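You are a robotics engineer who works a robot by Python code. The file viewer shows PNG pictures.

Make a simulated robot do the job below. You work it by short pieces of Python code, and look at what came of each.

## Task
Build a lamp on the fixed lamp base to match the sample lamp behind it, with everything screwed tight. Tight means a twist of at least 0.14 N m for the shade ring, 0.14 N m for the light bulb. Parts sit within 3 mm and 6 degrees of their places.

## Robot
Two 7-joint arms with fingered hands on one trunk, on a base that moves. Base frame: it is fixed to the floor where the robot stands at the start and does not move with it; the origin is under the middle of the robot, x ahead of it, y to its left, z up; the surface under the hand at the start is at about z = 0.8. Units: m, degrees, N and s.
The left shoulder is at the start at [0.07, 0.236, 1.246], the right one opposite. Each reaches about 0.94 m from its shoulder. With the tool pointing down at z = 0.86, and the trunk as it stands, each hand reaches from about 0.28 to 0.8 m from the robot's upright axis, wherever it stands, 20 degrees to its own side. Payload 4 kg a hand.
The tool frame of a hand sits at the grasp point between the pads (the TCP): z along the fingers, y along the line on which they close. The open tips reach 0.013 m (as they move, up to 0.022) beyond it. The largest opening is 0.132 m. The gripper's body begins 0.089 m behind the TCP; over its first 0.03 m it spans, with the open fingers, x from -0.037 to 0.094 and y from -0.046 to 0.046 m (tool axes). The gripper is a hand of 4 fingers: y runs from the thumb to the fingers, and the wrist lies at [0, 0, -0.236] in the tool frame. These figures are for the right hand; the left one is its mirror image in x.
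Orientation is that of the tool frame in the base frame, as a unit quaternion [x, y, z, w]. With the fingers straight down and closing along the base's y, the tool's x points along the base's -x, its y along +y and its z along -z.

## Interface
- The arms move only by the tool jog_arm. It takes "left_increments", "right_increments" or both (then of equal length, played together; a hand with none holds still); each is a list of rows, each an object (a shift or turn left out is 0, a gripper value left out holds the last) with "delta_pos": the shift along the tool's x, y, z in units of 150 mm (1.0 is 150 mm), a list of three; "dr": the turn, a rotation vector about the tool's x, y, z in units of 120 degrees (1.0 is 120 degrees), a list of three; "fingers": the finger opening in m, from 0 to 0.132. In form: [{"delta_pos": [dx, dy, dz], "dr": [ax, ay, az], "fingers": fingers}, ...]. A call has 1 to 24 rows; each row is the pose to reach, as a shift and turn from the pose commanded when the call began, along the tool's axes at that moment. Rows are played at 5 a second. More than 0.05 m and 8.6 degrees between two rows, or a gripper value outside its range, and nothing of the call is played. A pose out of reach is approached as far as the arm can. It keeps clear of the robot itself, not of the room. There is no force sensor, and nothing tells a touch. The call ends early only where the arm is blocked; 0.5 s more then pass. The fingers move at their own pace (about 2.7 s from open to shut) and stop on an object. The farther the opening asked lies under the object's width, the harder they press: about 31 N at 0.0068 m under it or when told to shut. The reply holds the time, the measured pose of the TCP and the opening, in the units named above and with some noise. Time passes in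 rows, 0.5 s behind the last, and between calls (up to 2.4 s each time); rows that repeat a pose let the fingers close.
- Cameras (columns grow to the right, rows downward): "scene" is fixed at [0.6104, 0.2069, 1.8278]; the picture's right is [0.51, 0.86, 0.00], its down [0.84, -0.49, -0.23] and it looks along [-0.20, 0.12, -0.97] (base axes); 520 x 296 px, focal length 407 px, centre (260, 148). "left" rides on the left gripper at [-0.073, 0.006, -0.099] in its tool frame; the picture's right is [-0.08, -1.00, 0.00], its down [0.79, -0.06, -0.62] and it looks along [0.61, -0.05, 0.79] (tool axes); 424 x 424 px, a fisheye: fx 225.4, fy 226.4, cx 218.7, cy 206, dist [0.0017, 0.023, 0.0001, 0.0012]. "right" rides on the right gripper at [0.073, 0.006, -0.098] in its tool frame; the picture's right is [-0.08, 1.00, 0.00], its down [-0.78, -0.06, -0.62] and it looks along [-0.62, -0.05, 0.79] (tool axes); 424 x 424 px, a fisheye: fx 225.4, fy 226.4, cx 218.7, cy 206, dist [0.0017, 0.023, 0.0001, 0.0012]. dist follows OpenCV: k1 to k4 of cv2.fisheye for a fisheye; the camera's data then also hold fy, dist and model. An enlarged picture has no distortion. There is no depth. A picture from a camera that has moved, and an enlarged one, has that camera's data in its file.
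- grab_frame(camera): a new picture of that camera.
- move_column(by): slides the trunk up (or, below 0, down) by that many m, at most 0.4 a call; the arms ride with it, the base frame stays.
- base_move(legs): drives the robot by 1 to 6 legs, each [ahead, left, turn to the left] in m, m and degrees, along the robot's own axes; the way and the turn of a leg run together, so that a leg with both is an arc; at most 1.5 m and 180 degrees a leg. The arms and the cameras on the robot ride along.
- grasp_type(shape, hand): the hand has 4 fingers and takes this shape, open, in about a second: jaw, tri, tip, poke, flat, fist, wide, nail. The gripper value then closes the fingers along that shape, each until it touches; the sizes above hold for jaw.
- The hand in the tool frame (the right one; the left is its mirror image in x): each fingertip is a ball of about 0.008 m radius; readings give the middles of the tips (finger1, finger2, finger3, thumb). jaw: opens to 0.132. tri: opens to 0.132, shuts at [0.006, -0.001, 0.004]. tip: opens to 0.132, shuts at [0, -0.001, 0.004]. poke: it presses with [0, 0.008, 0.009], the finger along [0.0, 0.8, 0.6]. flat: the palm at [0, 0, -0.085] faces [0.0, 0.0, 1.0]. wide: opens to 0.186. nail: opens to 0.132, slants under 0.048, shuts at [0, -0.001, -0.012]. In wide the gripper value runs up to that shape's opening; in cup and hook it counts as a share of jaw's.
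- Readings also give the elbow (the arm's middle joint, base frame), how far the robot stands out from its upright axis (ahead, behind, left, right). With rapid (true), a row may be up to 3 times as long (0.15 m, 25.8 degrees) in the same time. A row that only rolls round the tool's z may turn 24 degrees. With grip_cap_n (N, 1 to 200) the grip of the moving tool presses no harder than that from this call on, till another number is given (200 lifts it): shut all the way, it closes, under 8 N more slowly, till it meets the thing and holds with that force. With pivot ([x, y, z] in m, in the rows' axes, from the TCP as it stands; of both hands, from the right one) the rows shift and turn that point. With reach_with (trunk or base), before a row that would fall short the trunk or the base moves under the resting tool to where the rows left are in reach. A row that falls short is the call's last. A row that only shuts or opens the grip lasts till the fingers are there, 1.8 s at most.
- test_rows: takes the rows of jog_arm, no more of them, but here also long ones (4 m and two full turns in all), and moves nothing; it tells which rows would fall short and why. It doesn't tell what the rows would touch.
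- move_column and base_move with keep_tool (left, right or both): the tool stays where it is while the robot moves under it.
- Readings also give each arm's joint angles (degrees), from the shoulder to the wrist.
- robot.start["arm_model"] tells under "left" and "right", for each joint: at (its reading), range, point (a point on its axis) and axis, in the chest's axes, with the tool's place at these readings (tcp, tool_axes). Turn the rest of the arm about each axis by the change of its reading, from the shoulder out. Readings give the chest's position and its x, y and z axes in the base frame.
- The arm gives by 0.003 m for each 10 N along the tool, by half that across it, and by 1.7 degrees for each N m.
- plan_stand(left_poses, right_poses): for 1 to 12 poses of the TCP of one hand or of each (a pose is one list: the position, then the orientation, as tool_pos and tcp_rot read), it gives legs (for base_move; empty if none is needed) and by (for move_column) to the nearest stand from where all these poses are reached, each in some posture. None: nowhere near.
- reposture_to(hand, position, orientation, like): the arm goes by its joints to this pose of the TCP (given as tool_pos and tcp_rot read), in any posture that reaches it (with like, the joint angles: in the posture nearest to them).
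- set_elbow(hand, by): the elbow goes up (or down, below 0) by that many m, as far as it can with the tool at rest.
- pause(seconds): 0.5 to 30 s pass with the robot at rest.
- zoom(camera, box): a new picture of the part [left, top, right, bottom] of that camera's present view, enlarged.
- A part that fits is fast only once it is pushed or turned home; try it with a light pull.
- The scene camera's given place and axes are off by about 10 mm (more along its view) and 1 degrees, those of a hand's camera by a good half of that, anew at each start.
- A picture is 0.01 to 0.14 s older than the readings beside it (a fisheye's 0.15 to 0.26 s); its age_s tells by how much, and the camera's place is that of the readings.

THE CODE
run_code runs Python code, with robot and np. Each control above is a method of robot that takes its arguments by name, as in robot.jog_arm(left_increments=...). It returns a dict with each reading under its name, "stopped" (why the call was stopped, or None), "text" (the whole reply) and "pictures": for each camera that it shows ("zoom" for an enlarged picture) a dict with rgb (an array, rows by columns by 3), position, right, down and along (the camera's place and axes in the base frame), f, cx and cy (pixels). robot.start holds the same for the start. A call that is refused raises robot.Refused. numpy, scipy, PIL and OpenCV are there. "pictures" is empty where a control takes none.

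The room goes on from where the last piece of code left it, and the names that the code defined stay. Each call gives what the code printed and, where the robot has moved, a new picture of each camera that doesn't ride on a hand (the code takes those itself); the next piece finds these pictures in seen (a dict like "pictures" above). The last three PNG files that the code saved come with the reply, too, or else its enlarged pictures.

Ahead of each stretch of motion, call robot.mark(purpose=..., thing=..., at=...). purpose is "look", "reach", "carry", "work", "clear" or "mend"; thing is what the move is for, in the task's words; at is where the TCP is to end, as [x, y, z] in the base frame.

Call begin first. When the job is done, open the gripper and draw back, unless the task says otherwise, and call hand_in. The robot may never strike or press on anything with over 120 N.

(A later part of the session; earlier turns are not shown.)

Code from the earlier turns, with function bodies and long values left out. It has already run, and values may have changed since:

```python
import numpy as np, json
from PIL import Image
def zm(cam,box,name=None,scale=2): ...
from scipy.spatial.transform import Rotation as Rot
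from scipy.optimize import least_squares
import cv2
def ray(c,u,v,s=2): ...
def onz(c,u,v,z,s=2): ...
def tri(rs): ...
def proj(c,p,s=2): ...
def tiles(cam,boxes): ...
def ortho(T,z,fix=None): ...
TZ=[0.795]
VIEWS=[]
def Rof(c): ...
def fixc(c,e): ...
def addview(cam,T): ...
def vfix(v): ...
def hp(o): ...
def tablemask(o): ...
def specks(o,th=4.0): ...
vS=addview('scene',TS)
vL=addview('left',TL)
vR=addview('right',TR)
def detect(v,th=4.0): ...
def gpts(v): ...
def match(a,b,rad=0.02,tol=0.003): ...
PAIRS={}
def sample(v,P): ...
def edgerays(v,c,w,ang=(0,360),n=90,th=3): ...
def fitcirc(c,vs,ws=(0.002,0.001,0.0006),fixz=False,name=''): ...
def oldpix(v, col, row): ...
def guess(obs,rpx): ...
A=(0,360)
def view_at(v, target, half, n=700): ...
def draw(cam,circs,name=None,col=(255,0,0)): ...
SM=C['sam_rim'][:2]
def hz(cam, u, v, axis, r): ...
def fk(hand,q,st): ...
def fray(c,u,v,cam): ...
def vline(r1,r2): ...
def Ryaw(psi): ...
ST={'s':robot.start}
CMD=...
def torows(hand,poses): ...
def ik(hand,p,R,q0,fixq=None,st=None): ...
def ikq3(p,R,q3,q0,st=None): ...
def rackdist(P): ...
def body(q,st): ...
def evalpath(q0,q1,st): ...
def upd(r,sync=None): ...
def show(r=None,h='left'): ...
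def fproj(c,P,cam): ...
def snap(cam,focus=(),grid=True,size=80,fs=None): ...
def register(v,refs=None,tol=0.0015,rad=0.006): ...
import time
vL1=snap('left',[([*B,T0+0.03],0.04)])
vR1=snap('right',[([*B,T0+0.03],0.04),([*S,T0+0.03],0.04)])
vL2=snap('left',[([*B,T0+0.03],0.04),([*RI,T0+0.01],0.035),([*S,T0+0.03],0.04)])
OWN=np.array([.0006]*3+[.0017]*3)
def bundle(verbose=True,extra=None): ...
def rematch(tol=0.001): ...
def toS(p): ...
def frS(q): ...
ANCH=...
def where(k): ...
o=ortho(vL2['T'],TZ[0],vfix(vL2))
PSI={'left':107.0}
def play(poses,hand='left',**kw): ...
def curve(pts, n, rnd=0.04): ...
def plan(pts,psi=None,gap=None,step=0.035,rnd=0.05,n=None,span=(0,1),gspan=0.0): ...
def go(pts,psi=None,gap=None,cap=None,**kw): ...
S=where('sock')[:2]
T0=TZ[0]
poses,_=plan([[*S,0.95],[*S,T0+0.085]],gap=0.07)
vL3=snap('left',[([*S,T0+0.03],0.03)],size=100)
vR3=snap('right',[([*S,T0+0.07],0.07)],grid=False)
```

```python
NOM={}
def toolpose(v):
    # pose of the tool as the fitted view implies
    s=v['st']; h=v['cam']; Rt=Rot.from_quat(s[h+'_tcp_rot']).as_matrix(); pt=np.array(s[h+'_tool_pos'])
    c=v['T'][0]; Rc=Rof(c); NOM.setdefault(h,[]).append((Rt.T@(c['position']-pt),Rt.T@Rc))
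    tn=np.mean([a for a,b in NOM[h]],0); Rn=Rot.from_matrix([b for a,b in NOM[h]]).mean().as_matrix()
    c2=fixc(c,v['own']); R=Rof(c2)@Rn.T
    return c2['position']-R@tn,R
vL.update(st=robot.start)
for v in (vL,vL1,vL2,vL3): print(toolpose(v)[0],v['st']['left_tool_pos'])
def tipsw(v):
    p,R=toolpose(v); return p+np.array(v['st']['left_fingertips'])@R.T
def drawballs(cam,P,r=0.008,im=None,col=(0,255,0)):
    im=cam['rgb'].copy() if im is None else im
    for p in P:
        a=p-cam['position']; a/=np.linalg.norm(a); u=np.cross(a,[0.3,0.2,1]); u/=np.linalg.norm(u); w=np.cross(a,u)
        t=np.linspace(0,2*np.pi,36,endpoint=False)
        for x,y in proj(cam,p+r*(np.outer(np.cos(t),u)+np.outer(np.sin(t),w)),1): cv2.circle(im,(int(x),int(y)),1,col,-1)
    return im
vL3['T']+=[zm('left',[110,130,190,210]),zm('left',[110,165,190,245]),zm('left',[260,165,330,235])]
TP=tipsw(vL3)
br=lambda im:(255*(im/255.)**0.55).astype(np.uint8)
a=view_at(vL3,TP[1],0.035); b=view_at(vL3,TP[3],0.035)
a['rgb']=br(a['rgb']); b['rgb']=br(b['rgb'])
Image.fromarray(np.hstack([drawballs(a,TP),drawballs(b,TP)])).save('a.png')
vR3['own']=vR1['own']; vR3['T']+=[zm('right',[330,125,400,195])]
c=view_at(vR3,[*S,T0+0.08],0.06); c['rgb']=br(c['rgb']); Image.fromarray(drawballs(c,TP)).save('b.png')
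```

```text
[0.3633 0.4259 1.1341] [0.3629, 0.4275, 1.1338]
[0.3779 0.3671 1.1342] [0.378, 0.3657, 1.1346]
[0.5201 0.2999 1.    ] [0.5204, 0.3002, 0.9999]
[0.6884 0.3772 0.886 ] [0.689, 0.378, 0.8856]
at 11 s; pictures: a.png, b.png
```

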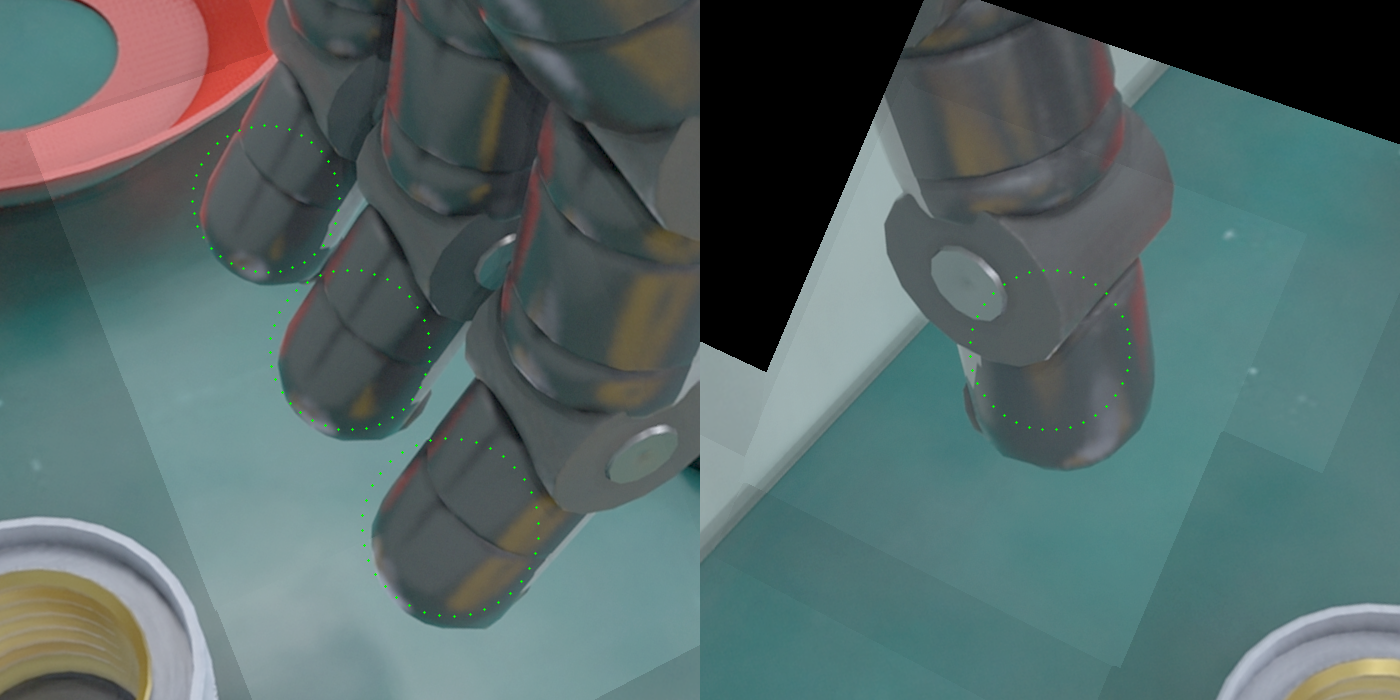

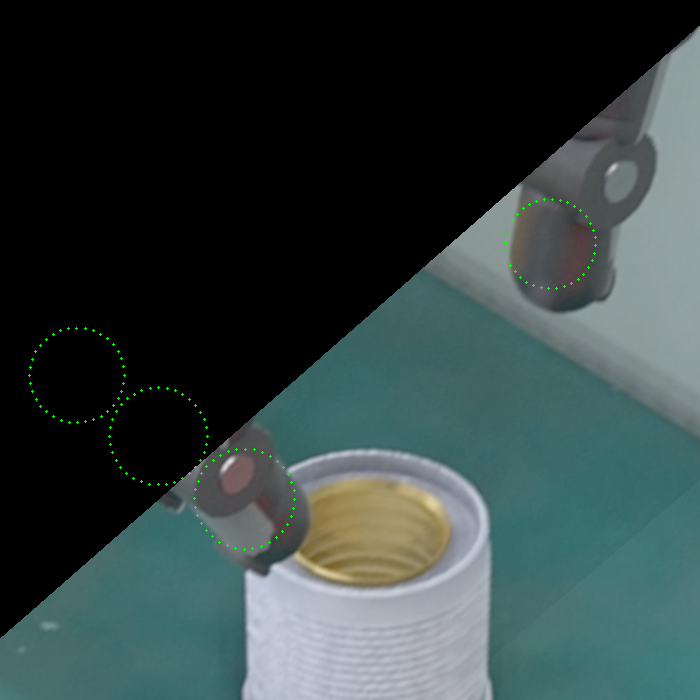

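```python
vR3=snap('right',[([*S,T0+0.07],0.07),(TP[3],0.02),(TP[2],0.02)]); register(vR3); bundle(False); rematch(); bundle()
TP=tipsw(vL3)
ims=[]
for p in (TP[2],TP[3]):
    c=view_at(vR3,p,0.02,n=600); c['rgb']=br(c['rgb']); ims.append(drawballs(c,TP))
Image.fromarray(np.hstack(ims)).save('b.png')
ims=[]
for p in (TP[2],TP[3]):
    c=view_at(vL3,p,0.02,n=600); c['rgb']=br(c['rgb']); ims.append(drawballs(c,TP))
Image.fromarray(np.hstack(ims)).save('a.png')
```

```text
view 7 right 12 tiles 128 specks {0: 65, 1: 59, 2: 80, 3: 63, 4: 93, 5: 63, 6: 38}
scene [-3.   1.3  1. ] [-0.08 -0.62 -0.33] sd [1.2 1.4 3.4] [0.05 0.06 0.16]
left [-0.3 -2.2 -7.9] [-0.16  0.08  0.63] sd [0.4 2.  2.5] [0.05 0.11 0.14]
right [1.4 0.3 2.4] [-0.05 -0.   -0.1 ] sd [1.2 2.1 2.7] [0.06 0.11 0.14]
table 0.7993 +- 0.0033
  own 1 left [ 1.6 -0.1 -0.4] [-0.05  0.02  0.06]
  own 2 right [-0.1  0.  -0.6] [-0.06  0.   -0.02]
  own 3 left [-1.5  0.1  0.4] [ 0.04  0.08 -0.04]
  own 4 right [-0.9  1.3  0.7] [ 0.05 -0.02  0.04]
  own 5 left [-0.2 -0.3  0.2] [ 0.05 -0.04  0.02]
  own 6 left [ 0.1  0.2 -0.2] [-0.04 -0.06 -0.  ]
  own 7 right [ 1.  -1.3 -0.1] [ 0.    0.02 -0.02]
med mm [0.08, 0.1, 0.11, 0.1, 0.12, 0.12, 0.11, 0.1, 0.11, 0.14, 0.07, 0.11, 0.11, 0.11, 0.09, 0.09, 0.09, 0.09, 0.1, 0.09, 0.08, 0.11, 0.1, 0.11, 0.13, 0.09, 0.12, 0.09]
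at 11 s; pictures: b.png, a.png
```

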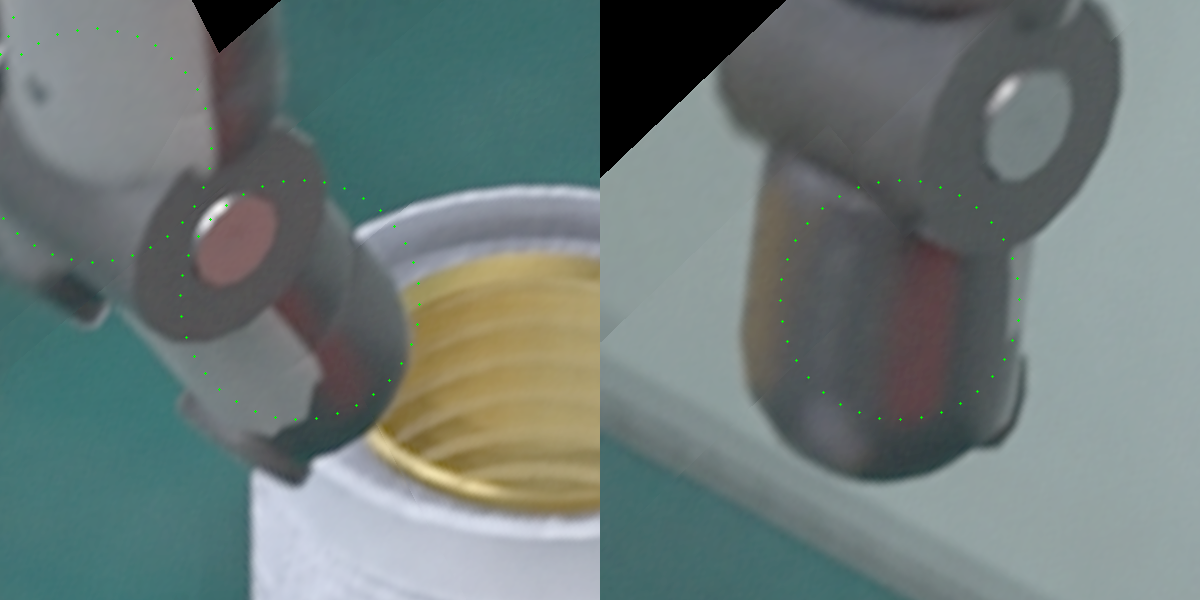

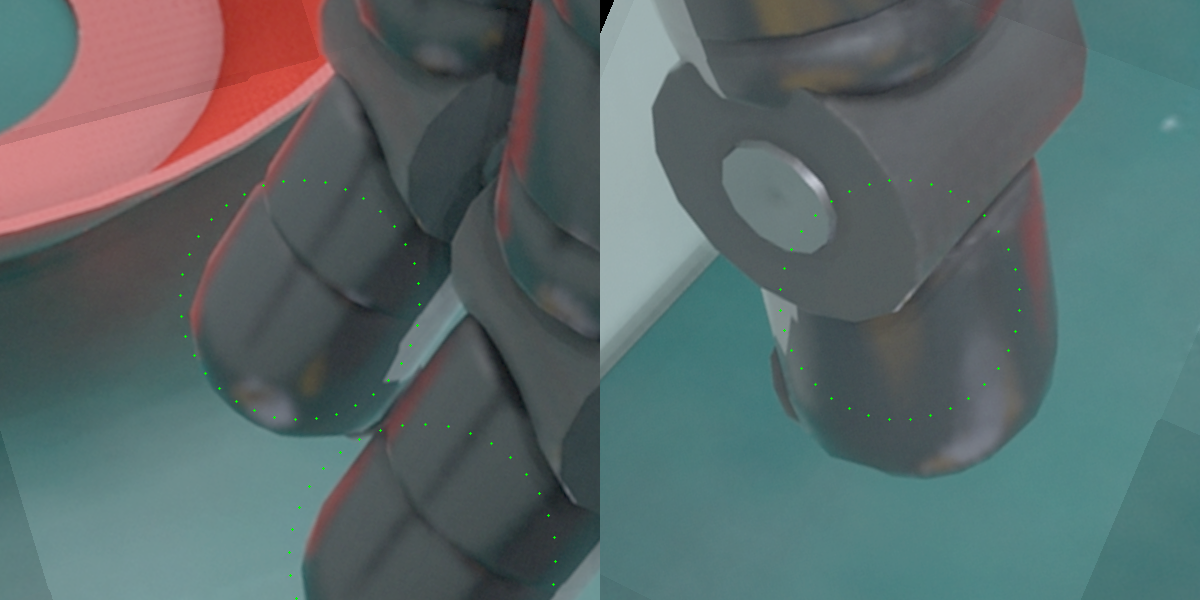

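```python
ex=lambda: np.array([(TZ[0]-0.8025)/0.0007])
bundle(True,ex); T0=TZ[0]
for k in ANCH: print(k,where(k))
S=where('sock')[:2]
print('tool now',toolpose(vL3)[0],'cmd',CMD['left'][0])
Rg=Ryaw(107); pg=np.r_[S,T0+0.035]-Rg@np.array([0,-0.001,0])
poses,_=plan([pg],n=5)
poses+=[(pg,Rg,0.0)]
r=play(poses,grip_cap_n=20); show(r)
vL4=snap('left',[([*S,T0+0.03],0.03)],grid=False)
Image.fromarray(vL4['full']['rgb']).resize((848,848),Image.LANCZOS).save('a.png')
```

```text
scene [-2.9  0.6 -1.4] [-0.07 -0.62 -0.32] sd [1.2 1.1 2.3] [0.05 0.06 0.16]
left [ -0.4  -0.4 -10.1] [-0.16  0.07  0.64] sd [0.4 0.8 0.8] [0.05 0.11 0.14]
right [1.6 1.9 0. ] [-0.05 -0.01 -0.09] sd [1.1 1.3 1.3] [0.06 0.11 0.14]
table 0.8024 +- 0.0007
  own 1 left [ 1.6 -0.2 -0.4] [-0.05  0.02  0.06]
  own 2 right [-0.1  0.  -0.6] [-0.06  0.   -0.02]
  own 3 left [-1.6  0.1  0.4] [ 0.04  0.08 -0.04]
  own 4 right [-0.8  1.3  0.7] [ 0.05 -0.02  0.04]
  own 5 left [-0.1 -0.2  0.2] [ 0.05 -0.04  0.02]
  own 6 left [ 0.1  0.3 -0.3] [-0.04 -0.06 -0.  ]
  own 7 right [ 1.  -1.3 -0.1] [ 0.    0.02 -0.02]
med mm [0.08, 0.1, 0.11, 0.1, 0.12, 0.12, 0.11, 0.1, 0.11, 0.14, 0.07, 0.11, 0.11, 0.11, 0.09, 0.09, 0.09, 0.09, 0.1, 0.09, 0.08, 0.11, 0.1, 0.11, 0.13, 0.09, 0.12, 0.09]
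base [0.415  0.2986 0.8024]
sock [0.6878 0.3776 0.8024]
shade [0.6019 0.5198 0.8024]
ring [0.5665 0.3121 0.8024]
bulb [0.5583 0.1772 0.8024]
sample [0.369  0.4615 0.8024]
tool now [0.6886 0.3775 0.8861] cmd [0.6878 0.3775 0.8846]
t 13.9 stop None pos [0.6881, 0.3782, 0.8361] yaw 106.9 z [ 0.002 -0.001 -1.   ] gap 0.0347
   q [89.9, 27.2, -130.0, 34.6, -64.2, 31.8, -58.2] elbow [0.4071, 0.3125, 1.228] chest [0.0218, -0.0584, 1.2487] 
   tips [[-0.0232, 0.0181, 0.0052], [-0.0007, 0.0281, 0.0064], [0.0225, 0.0172, 0.0057], [0.0003, -0.0321, 0.0038]]
at 14 s; pictures: scene, a.png
```

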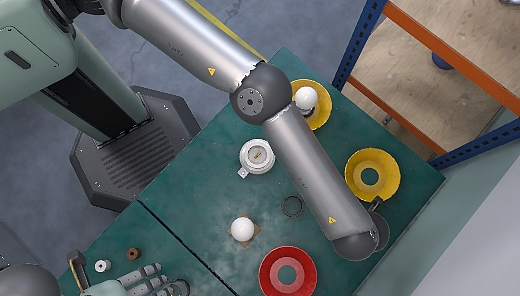

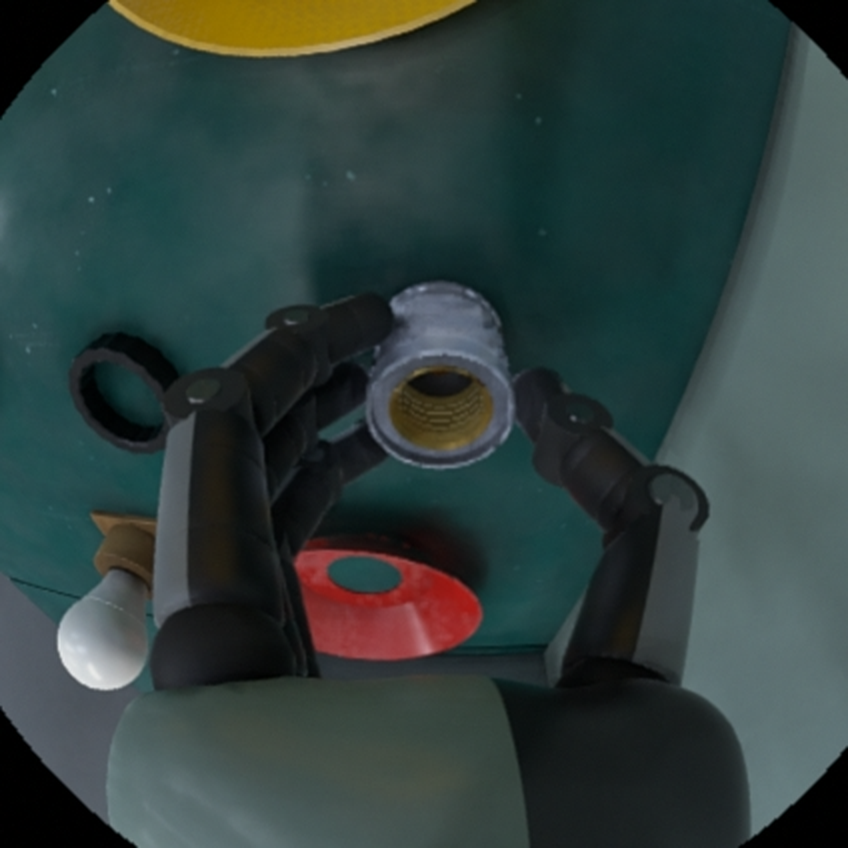

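```python
B=where('base')[:2]
pb=np.r_[B,T0+0.078]-Rg@np.array([0,-0.0015,0])
robot.mark(purpose='carry',thing='lamp socket',at=[float(pb[0]),float(pb[1]),float(T0+0.058)])
pts=[[*pg[:2],T0+0.115],[*pb[:2],T0+0.115],pb]
poses,_=plan(pts)
print(len(poses),robot.test_rows(left_increments=torows('left',poses))['text'])
go(pts)
vL5=snap('left',[([*B,T0+0.03],0.04),([*B,T0+0.085],0.03)],size=100); register(vL5)
vR5=snap('right',[([*B,T0+0.06],0.05)]); register(vR5)
Image.fromarray(vL5['full']['rgb']).resize((848,848),Image.LANCZOS).save('a.png')
Image.fromarray(view_at(vR5,[*B,T0+0.06],0.06)['rgb']).save('b.png')
```

```text
16 every row is in reach
left fingertips at the last pose, as now bent (base frame): [[0.391, 0.315, 0.875], [0.387, 0.29, 0.874], [0.404, 0.271, 0.875], [0.444, 0.308, 0.876]]
t 18.1 stop None pos [0.4136, 0.2996, 0.8816] yaw 106.9 z [ 0.002 -0.001 -1.   ] gap 0.031
   q [104.9, 70.6, -119.4, 123.5, -74.4, -4.4, -22.1] elbow [0.2263, 0.4933, 1.2754] chest [0.0197, -0.0566, 1.253] 
   tips [[-0.0228, 0.0134, 0.0058], [0.0006, 0.0262, 0.0062], [0.0235, 0.0127, 0.0046], [-0.0001, -0.0305, 0.003]]
view 8 left 22 tiles 93 specks {0: 53, 1: 46, 2: 49, 3: 42, 4: 51, 5: 53, 6: 30, 7: 47}
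view 9 right 9 tiles 139 specks {0: 65, 1: 55, 2: 88, 3: 60, 4: 102, 5: 64, 6: 40, 7: 98, 8: 49}
at 18 s; pictures: scene, a.png, b.png
```

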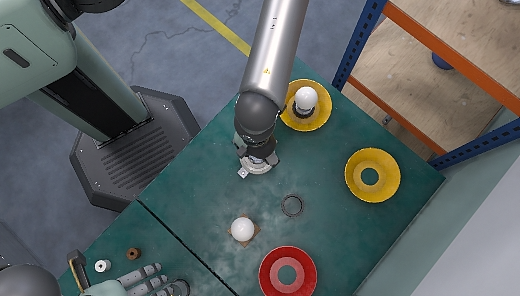

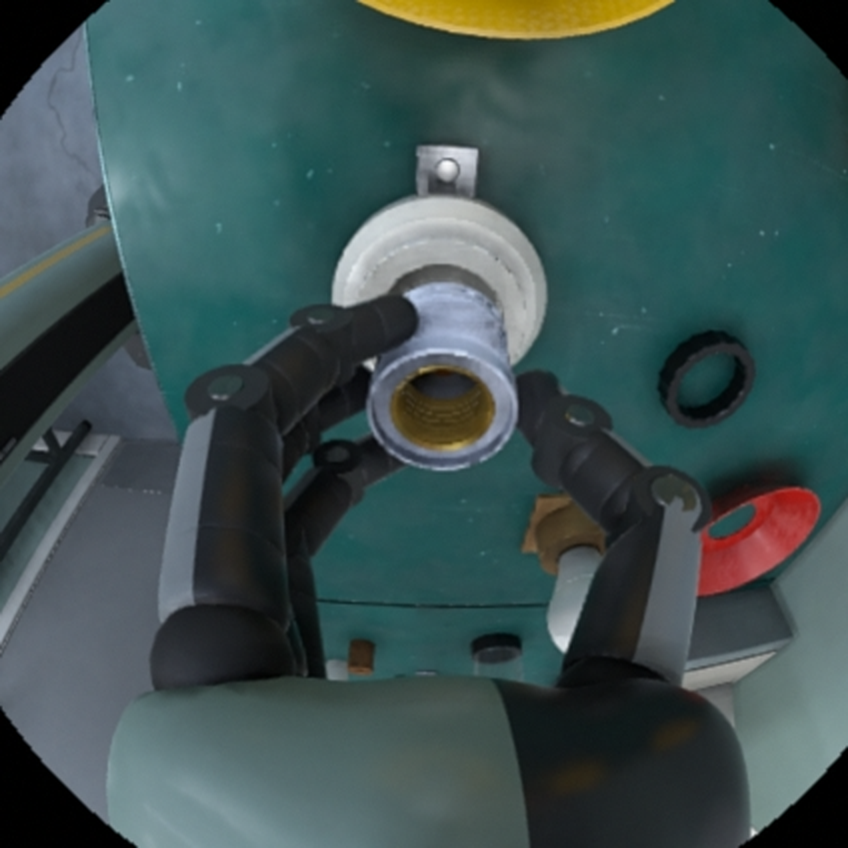

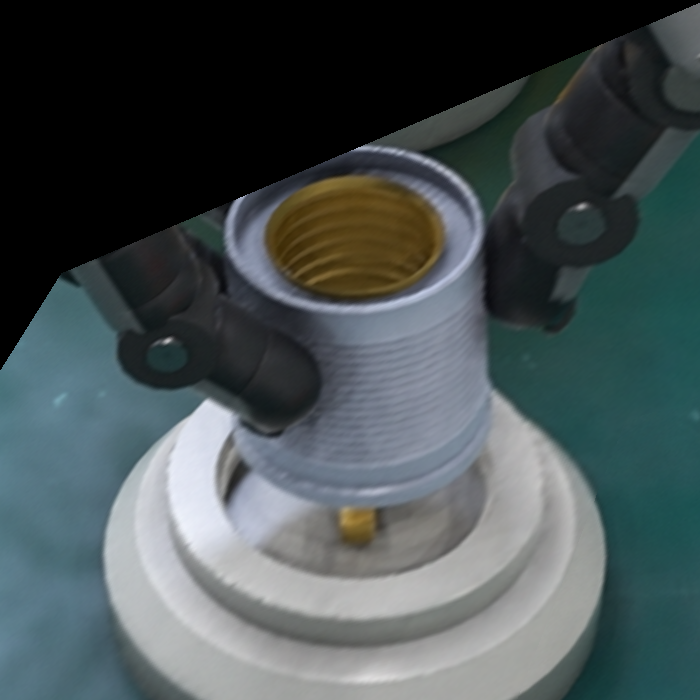

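```python
def refit(verbose=False):
    global T0,B
    bundle(False,ex); rematch(); bundle(verbose,ex); T0=TZ[0]; B=where('base')[:2]
t0=time.time(); refit(True); print(time.time()-t0)
print('B',B,'T0',T0,'tool',toolpose(vL5)[0],toolpose(vL5)[1][:,2],'cmd',CMD['left'][0])
vR5['T']+=[zm('right',list(np.r_[u-22,u+22].clip(0,424))) for u in fproj(vR5['full'],np.array([[*B,T0+0.088],[*B,T0+0.05]]),'right')]
cb=fitcirc([*B,T0+0.030,0.025],[(vS,A),(vL,A),(vR,A),(vL2,A),(vL1,A),(vR1,A)],ws=(0.001,0.0006),name='collar')
top=fitcirc([*B,T0+0.088,0.0214],[(vL5,A),(vR5,A)],ws=(0.0015,0.0008,0.0005),name='held top')
brs=fitcirc([*top[:2],top[2]-0.002,0.015],[(vL5,A),(vR5,A)],ws=(0.0012,0.0008,0.0005),name='held brass')
foot=[*top[:2],top[2]-0.0437,0.0228]
a=view_at(vL5,[*B,T0+0.07],0.045); b=view_at(vR5,[*B,T0+0.06],0.045)
Image.fromarray(np.hstack([draw(a,[top,brs,foot,cb]),draw(b,[top,brs,foot,cb])])).save('a.png')
```

```text
scene [-2.7 -0.1  0.2] [-0.09 -0.6  -0.2 ] sd [1.  1.  1.9] [0.05 0.05 0.13]
left [-0.9 -0.7 -9.9] [-0.16 -0.01  0.74] sd [0.4 0.6 0.7] [0.04 0.09 0.11]
right [ 2.8  0.5 -0.2] [-0.05 -0.09  0.  ] sd [0.9 1.1 1. ] [0.05 0.09 0.11]
table 0.8024 +- 0.0007
  own 1 left [ 1.6 -0.4 -0.2] [-0.05  0.03  0.06]
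  own 2 right [-0.4  0.4 -0.6] [-0.06 -0.01 -0.01]
  own 3 left [-1.6 -0.   0.7] [ 0.04  0.09 -0.04]
  own 4 right [-1.1  1.5  0.8] [ 0.05 -0.02  0.05]
  own 5 left [ 0.5 -0.6 -0. ] [ 0.04 -0.03  0.01]
  own 6 left [ 0.5  0.4 -0.3] [-0.04 -0.05 -0.01]
  own 7 right [ 0.8 -1.  -0.1] [-0.    0.01 -0.02]
  own 8 left [-1.   0.7 -0.3] [-0.   -0.03  0.02]
  own 9 right [ 0.8 -1.  -0.1] [ 0.01  0.01 -0.02]
med mm [0.08, 0.09, 0.11, 0.1, 0.12, 0.12, 0.11, 0.1, 0.11, 0.14, 0.07, 0.11, 0.11, 0.11, 0.09, 0.09, 0.09, 0.09, 0.1, 0.09, 0.08, 0.11, 0.1, 0.11, 0.13, 0.09, 0.11, 0.09, 0.09, 0.1, 0.11, 0.13, 0.11, 0.1, 0.09, 0.1, 0.11, 0.09, 0.11, 0.14, 0.08, 0.12, 0.08, 0.08, 0.11]
2.227216958999634
B [0.4149 0.2993] T0 0.8024046158229865 tool [0.4144 0.2994 0.8821] [ 0.0009 -0.0014 -1.    ] cmd [0.4136 0.2981 0.8804]
collar [0.4148 0.2993 0.8322 0.025 ] dia 0.0499 h 0.0298 n [86, 90, 84, 75, 90, 85] med 0.02
held top [0.4147 0.3    0.8903 0.0209] dia 0.0418 h 0.0879 n [81, 50] med 0.08
held brass [0.4145 0.3    0.8884 0.0148] dia 0.0297 h 0.0860 n [81, 86] med 0.11
at 18 s; pictures: a.png
```

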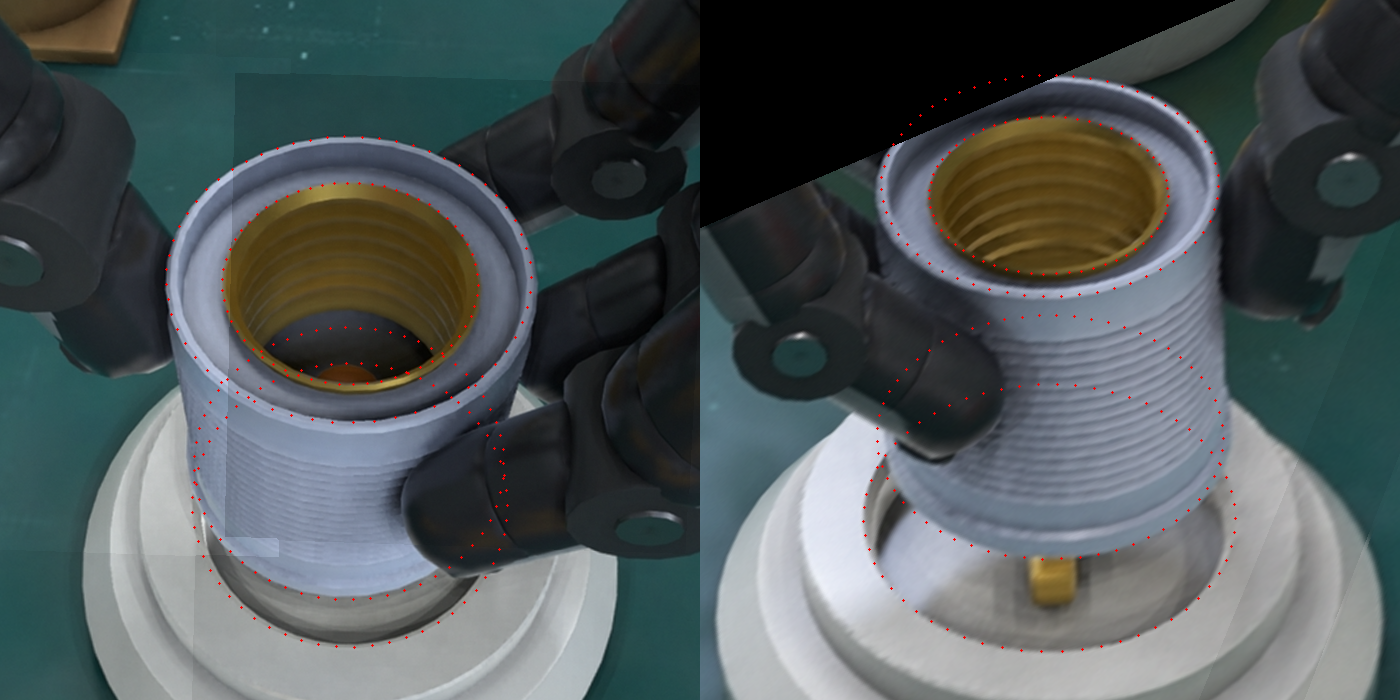

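```python
p0=CMD['left'][0].copy(); pseat=p0+[-0.0005,-0.0008,-0.0202]
poses=[(p0+[-0.0005,-0.0008,-dz],Rg) for dz in (0.004,0.009,0.014,0.018,0.0205,0.0225)]
r=play(poses); show(r)
def quick(cam,focus,size=100):
    # a view placed by the table's specks, with the mounts held fixed
    v=snap(cam,focus,size=size); detect(v)
    ref=[VIEWS[i] for i in (0,1,2,3,4,5,6,8) ]
    for it,(rad,tol) in enumerate(((0.006,0.0015),(0.002,0.0008))):
        M=[(gpts(a),np.array(match(a,v,rad,tol))) for a in ref]; M=[(g,m) for g,m in M if len(m)>=4]
        if not M: print('no match'); return v
        def res(x):
            v['own']=x; G=gpts(v); d=np.concatenate([(g[m[:,0]]-G[m[:,1]]).ravel() for g,m in M])/0.0004
            return np.r_[x/(OWN*1.5),np.sign(d)*np.sqrt(2*np.log1p(d*d/2))]
        s=least_squares(res,v['own'],x_scale=0.001); v['own']=s.x
    print(cam,'matches',sum(len(m) for g,m in M),'own',np.round(s.x[:3]*1000,1),np.round(np.degrees(s.x[3:]),2),'tool',toolpose(v)[0])
    return v
def sockcheck(z=0.068):
    global vl,vr
    vl=quick('left',[([*B,T0+z],0.03),([*B,T0+0.03],0.04)]); vr=quick('right',[([*B,T0+z],0.03),([*B,T0+0.04],0.04)])
    brs=fitcirc([*B,T0+z-0.002,0.0148],[(vl,A),(vr,A)],ws=(0.002,0.001,0.0005),name='brass')
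    top=fitcirc([*brs[:2],brs[2]+0.002,0.0209],[(vl,A),(vr,A)],ws=(0.0008,0.0005),name='top')
    a=view_at(vl,[*B,T0+0.055],0.045); b=view_at(vr,[*B,T0+0.05],0.045)
    Image.fromarray(np.hstack([draw(a,[top,brs,cb]),draw(b,[top,brs,cb])])).save('a.png'); print('off',(top[:2]-B)*1000)
    return top
sockcheck()
```

```text
t 19.6 stop None pos [0.414, 0.2974, 0.8639] yaw 107.0 z [ 0.004 -0.001 -1.   ] gap 0.0317
   q [102.1, 69.9, -120.0, 122.3, -71.8, -6.5, -22.9] elbow [0.229, 0.493, 1.2695] chest [0.0183, -0.0578, 1.252] 
   tips [[-0.023, 0.0137, 0.0044], [0.0006, 0.0262, 0.0062], [0.0234, 0.0128, 0.0043], [-0.0001, -0.0305, 0.003]]
left matches 368 own [ 2.3  0.9 -1.9] [ 0.05 -0.07  0.04] tool [0.4153 0.2983 0.8648]
right matches 484 own [ 0.5 -0.2 -0.1] [-0.07 -0.08 -0.02] tool [ 0.5753 -0.0523  1.0977]
brass [0.4155 0.3004 0.8682 0.0155] dia 0.0309 h 0.0658 n [65, 69] med 0.21
top [0.4156 0.3011 0.8699 0.0206] dia 0.0413 h 0.0675 n [59, 58] med 0.22
off [0.7818 1.741 ]
at 20 s; pictures: scene, a.png
```

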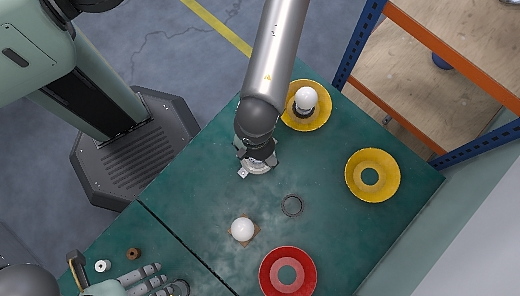

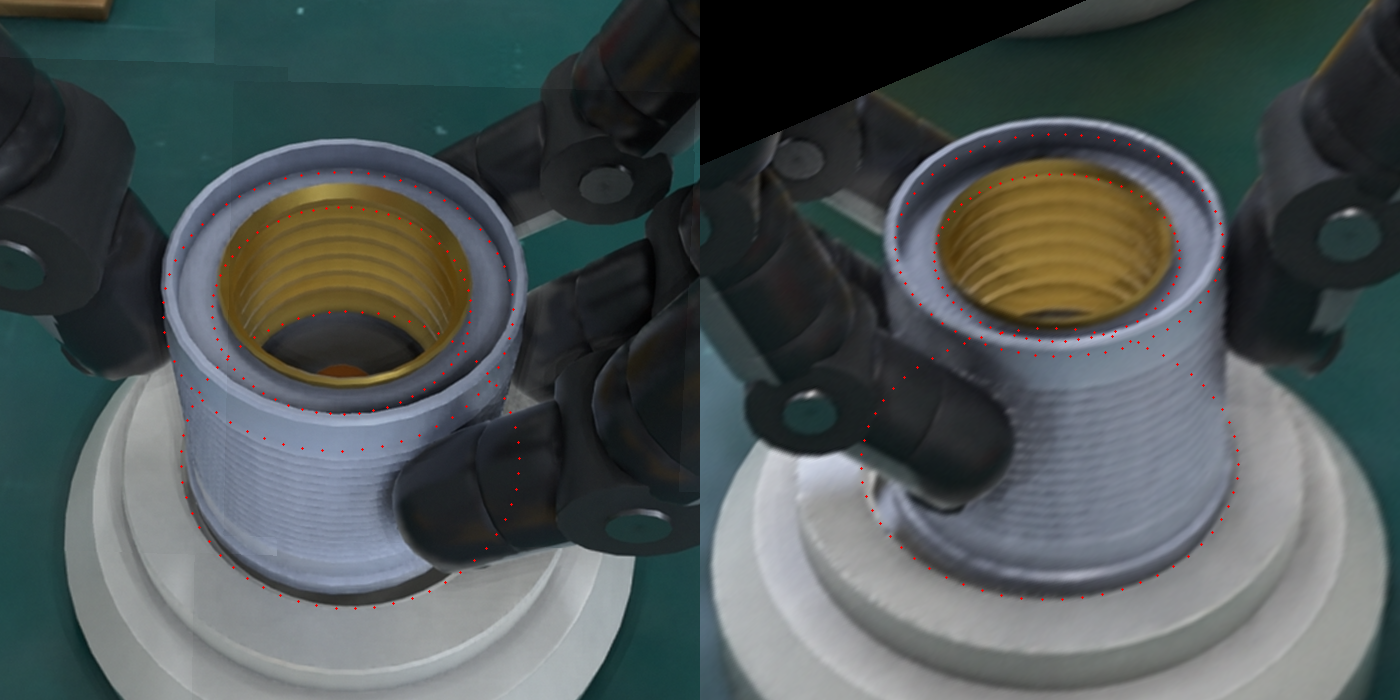

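```python
def sockfit(z):
    brs=fitcirc([*B,T0+z-0.002,0.0148],[(vl,A),(vr,A)],ws=(0.0012,0.0008,0.0005),name='brass')
    top=fitcirc([*brs[:2],brs[2]+0.002,0.0209],[(vl,A),(vr,A)],ws=(0.0006,0.0005),name='top')
    foot=[*top[:2],top[2]-0.0437+0.004,0.0228]
    a=view_at(vl,[*B,T0+0.055],0.04); b=view_at(vr,[*B,T0+0.05],0.04)
    Image.fromarray(np.hstack([draw(a,[top,brs,cb]),draw(b,[top,brs,cb])])).save('a.png'); print('off',(top[:2]-B)*1000)
    return top
sockfit(0.0708)
print(ST['s']['text'])
c=view_at(vS,[*SM,T0+0.06],0.045); SM=where('sample')[:2]
c=view_at(vS,[*SM,T0+0.06],0.03)
Image.fromarray(draw(c,[[*SM,T0+0.068,0.0209],[*SM,T0+0.0458,0.0282]])).save('b.png')
```

```text
brass [0.4156 0.2992 0.8719 0.015 ] dia 0.0300 h 0.0695 n [86, 87] med 0.10
top [0.4156 0.2993 0.8736 0.0212] dia 0.0425 h 0.0712 n [88, 81] med 0.11
off [ 0.7456 -0.0473]
time: 19.6
left_tool_pos: [0.414, 0.2974, 0.8639]
left_tcp_rot: [0.804, -0.595, 0.002, -0.001]
left_finger_gap: 0.0317
left_shape: jaw
left_fingertips: [[-0.023, 0.0137, 0.0044], [0.0006, 0.0262, 0.0062], [0.0234, 0.0128, 0.0043], [-0.0001, -0.0305, 0.003]]
left_joint angles: [102.1, 69.9, -120.0, 122.3, -71.8, -6.5, -22.9]
left_elbow: [0.229, 0.493, 1.2695]
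right_tool_pos: [0.5754, -0.0527, 1.0976]
right_tcp_rot: [0.0, 1.0, -0.002, -0.001]
right_finger_gap: 0.1318
right_shape: jaw
right_fingertips: [[0.0229, 0.0737, 0.0051], [0.0003, 0.0741, 0.0047], [-0.0234, 0.0742, 0.0045], [-0.0003, -0.0755, 0.0043]]
right_joint angles: [118.9, 3.3, -107.0, 75.3, -83.3, 31.6, 69.5]
right_elbow: [0.392, -0.2829, 1.4141]
left joints allow a turn about the tool's z of: [150.0, -190.0]
trunk travel left (down, up): [-0.729, 0.211]
robot x, y, heading: [0.0136, -0.057, 0.1]
stands out: [0.611, 0.288, 0.631, 0.302]
chest position: [0.0183, -0.0578, 1.252]
chest axes: [[1.0, 0.0007, -0.0025], [-0.0007, 1.0, -0.0009], [0.0025, 0.0009, 1.0]]
at 20 s; pictures: a.png, b.png
```

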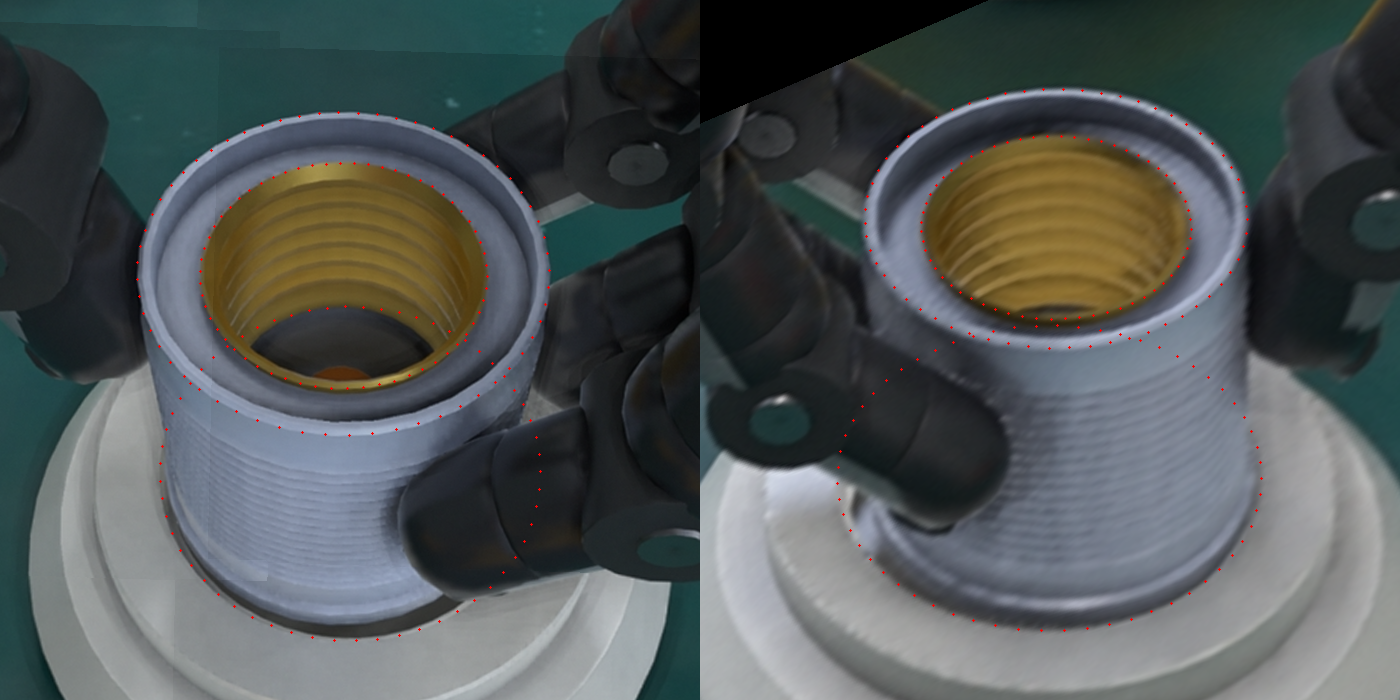

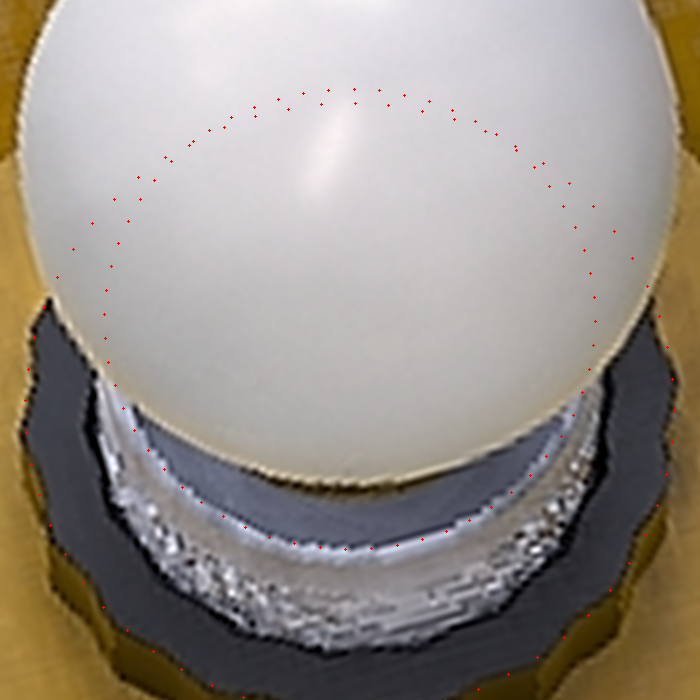

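```python
p0=CMD['left'][0].copy()
robot.mark(purpose='work',thing='lamp socket',at=[float(p0[0]),float(p0[1]),float(p0[2]-0.006)])
r=play([(p0+[-0.0003,0,-dz],Rg,0.0) for dz in (0.001,0.003,0.005,0.006)],grip_cap_n=35); show(r)
vl=quick('left',[([*B,T0+0.07],0.03),([*B,T0+0.03],0.04)]); vr=quick('right',[([*B,T0+0.07],0.03),([*B,T0+0.04],0.04)])
print(CMD['left'][0]); zt=0.0712+(toolpose(vl)[0][2]-0.8648); sockfit(zt)
```

```text
t 20.7 stop None pos [0.4141, 0.297, 0.8619] yaw 106.8 z [ 0.004  0.002 -1.   ] gap 0.0324
   q [101.8, 69.7, -120.0, 121.9, -71.6, -6.7, -23.1] elbow [0.231, 0.4931, 1.267] chest [0.0162, -0.0593, 1.2532] 
   tips [[-0.0222, 0.0138, 0.0035], [0.0, 0.0255, 0.0037], [0.023, 0.0108, 0.0041], [0.0001, -0.0287, 0.0033]]
left matches 367 own [ 0.6  1.1 -1.3] [0.01 0.01 0.11] tool [0.4154 0.2982 0.8635]
right matches 478 own [ 0.5 -0.2 -0.1] [-0.07 -0.07 -0.02] tool [ 0.5747 -0.0525  1.0982]
[0.4128 0.2973 0.8519]
brass [0.4148 0.2989 0.8706 0.0141] dia 0.0282 h 0.0682 n [66, 67] med 0.18
top [0.4152 0.2991 0.8729 0.0209] dia 0.0418 h 0.0705 n [65, 78] med 0.09
off [ 0.3694 -0.2085]
at 21 s; pictures: scene, a.png
```

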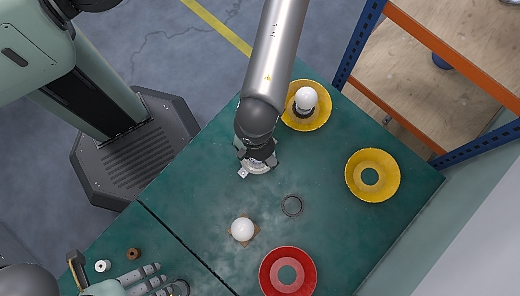

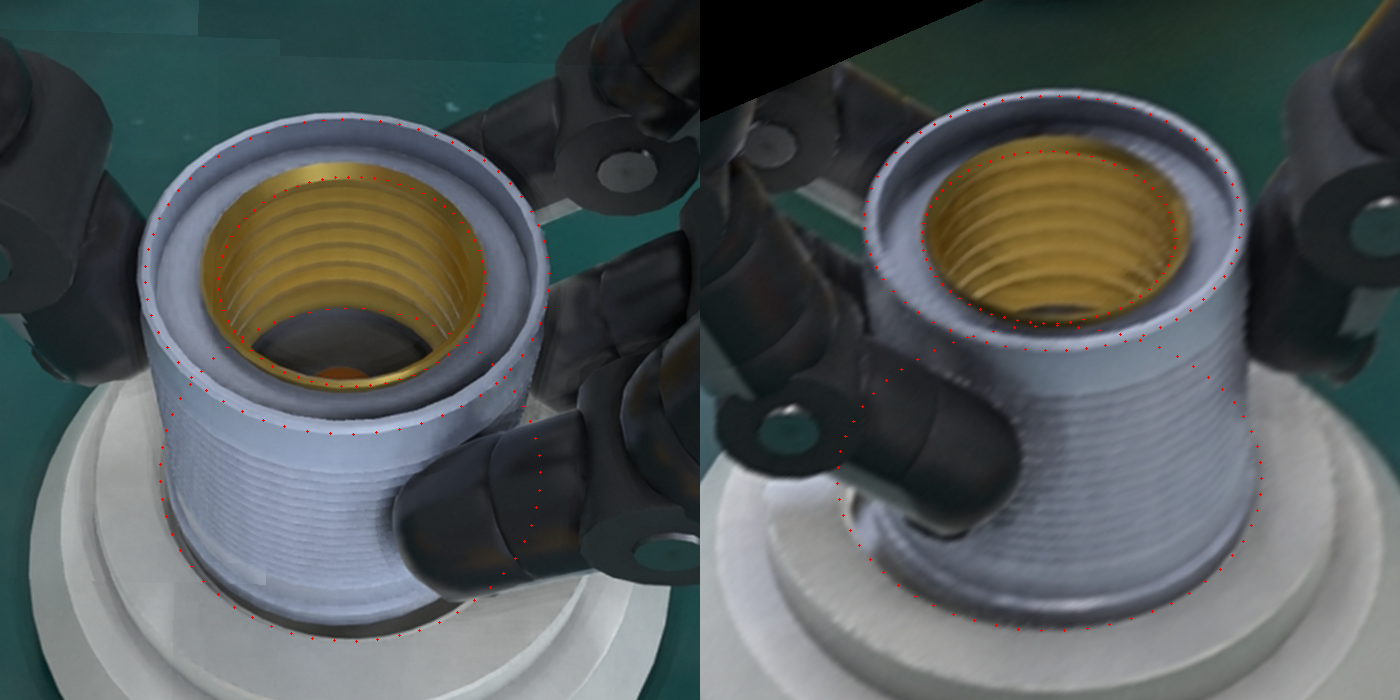

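```python
p0=CMD['left'][0].copy()
robot.mark(purpose='work',thing='lamp socket',at=[float(p0[0]),float(p0[1]),float(p0[2]-0.005)])
r=play([(p0+[dx,0,-dz],Rg) for dx,dz in ((-0.0008,0.001),(-0.0012,0.003),(-0.0012,0.005))]); show(r)
vl=quick('left',[([*B,T0+0.07],0.03),([*B,T0+0.03],0.04)]); vr=quick('right',[([*B,T0+0.07],0.03),([*B,T0+0.04],0.04)])
print(CMD['left'][0])
def sockscan():
    best=None
    import io,contextlib
    for z in np.arange(0.066,0.0731,0.001):
        E=[edgerays(v,[*B,T0+z,0.0212],0.001) for v in (vl,vr)]
        with contextlib.redirect_stdout(io.StringIO()): c=fitcirc([*B,T0+z,0.0212],[(vl,A),(vr,A)],ws=(0.001,0.0005))
        sc=0
        for v in (vl,vr):
            o,d=edgerays(v,c,0.0008); p=o+d*((c[2]-o[2])/d[:,2])[:,None]; sc+=(abs(np.linalg.norm(p[:,:2]-c[:2],axis=1)-c[3])<0.0002).sum()
        if best is None or sc>best[0]: best=(sc,c)
    print('score',best[0]); return sockfit(best[1][2]-T0)
sockscan()
```

```text
t 21.5 stop None pos [0.4137, 0.2966, 0.8611] yaw 106.8 z [ 0.01   0.003 -1.   ] gap 0.0332
   q [101.5, 69.7, -119.9, 122.0, -71.4, -7.2, -23.1] elbow [0.2312, 0.4947, 1.267] chest [0.0167, -0.0599, 1.253] 
   tips [[-0.023, 0.0124, 0.0036], [0.0, 0.0255, 0.0037], [0.023, 0.0108, 0.0041], [0.0004, -0.0304, 0.0019]]
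left matches 363 own [ 2.4  2.  -0.8] [ 0.02 -0.1  -0.04] tool [0.4155 0.2979 0.8628]
right matches 468 own [0.3 0.2 0.9] [ 0.04 -0.02 -0.03] tool [ 0.5743 -0.0524  1.0987]
[0.4116 0.2973 0.8469]
score 146
brass [0.4157 0.2992 0.8718 0.015 ] dia 0.0300 h 0.0694 n [87, 88] med 0.09
top [0.4157 0.2992 0.8735 0.0213] dia 0.0425 h 0.0711 n [90, 82] med 0.10
off [ 0.8629 -0.1034]
at 22 s; pictures: scene, a.png
```

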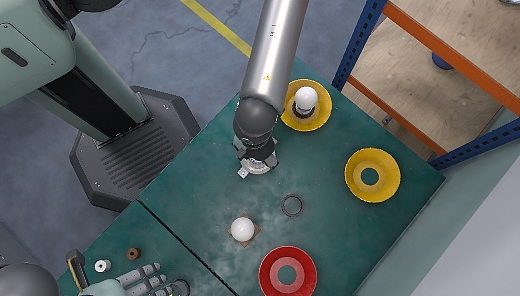

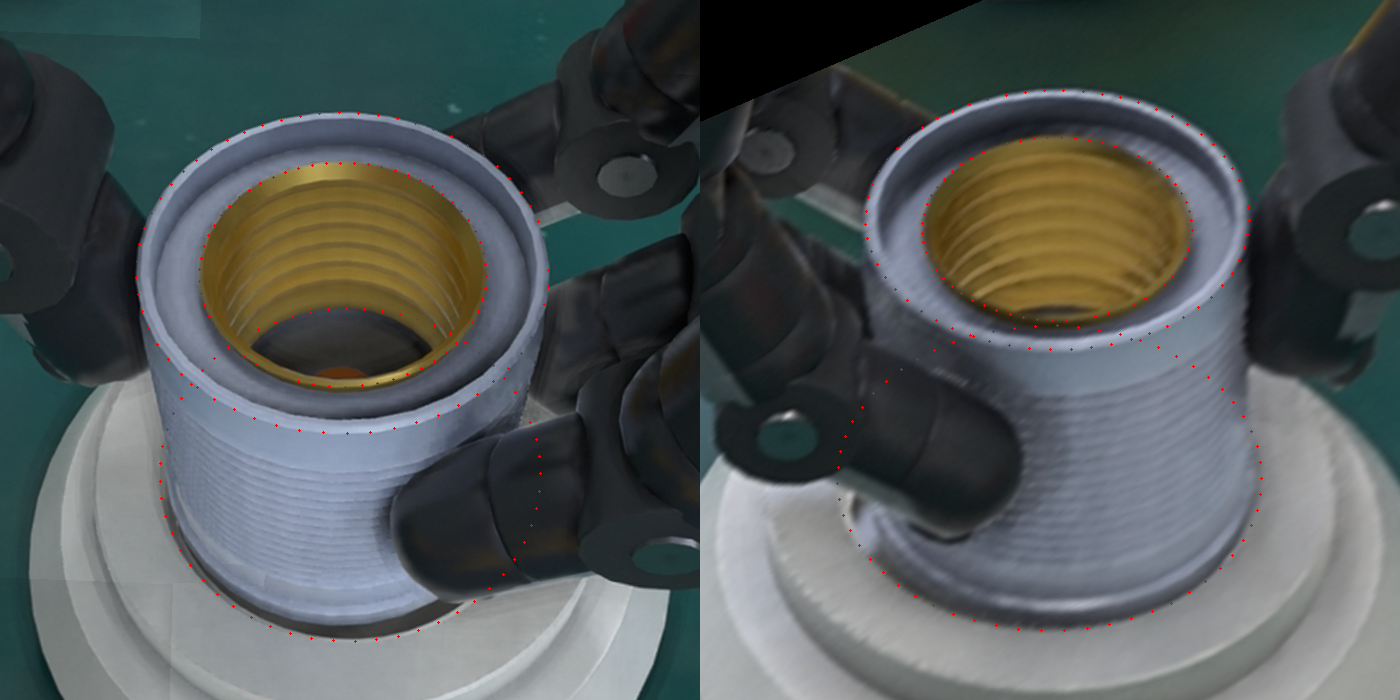

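```python
def enh(im,lo=90,hi=230): return np.clip((im.astype(float)-lo)*255/(hi-lo),0,255).astype(np.uint8)
ims=[]
for v in (vL2,vR1):
    c=view_at(v,[*B,T0+0.027],0.028); c['rgb']=enh(c['rgb'],70,230); ims.append(c['rgb'])
Image.fromarray(np.hstack(ims)).save('a.png')
ims=[]
for v in (vS,vR5):
    c=view_at(v,[*B,T0+0.027],0.028); c['rgb']=enh(c['rgb'],50,230); ims.append(c['rgb'])
Image.fromarray(np.hstack(ims)).save('b.png')
ims=[]
for v in (vL2,vL3):
    c=view_at(v,[*where('sock')[:2],T0+0.022],0.036); ims.append(c['rgb'])
Image.fromarray(np.hstack(ims)).save('c.png')
```

```text
at 22 s; pictures: a.png, b.png, c.png
```

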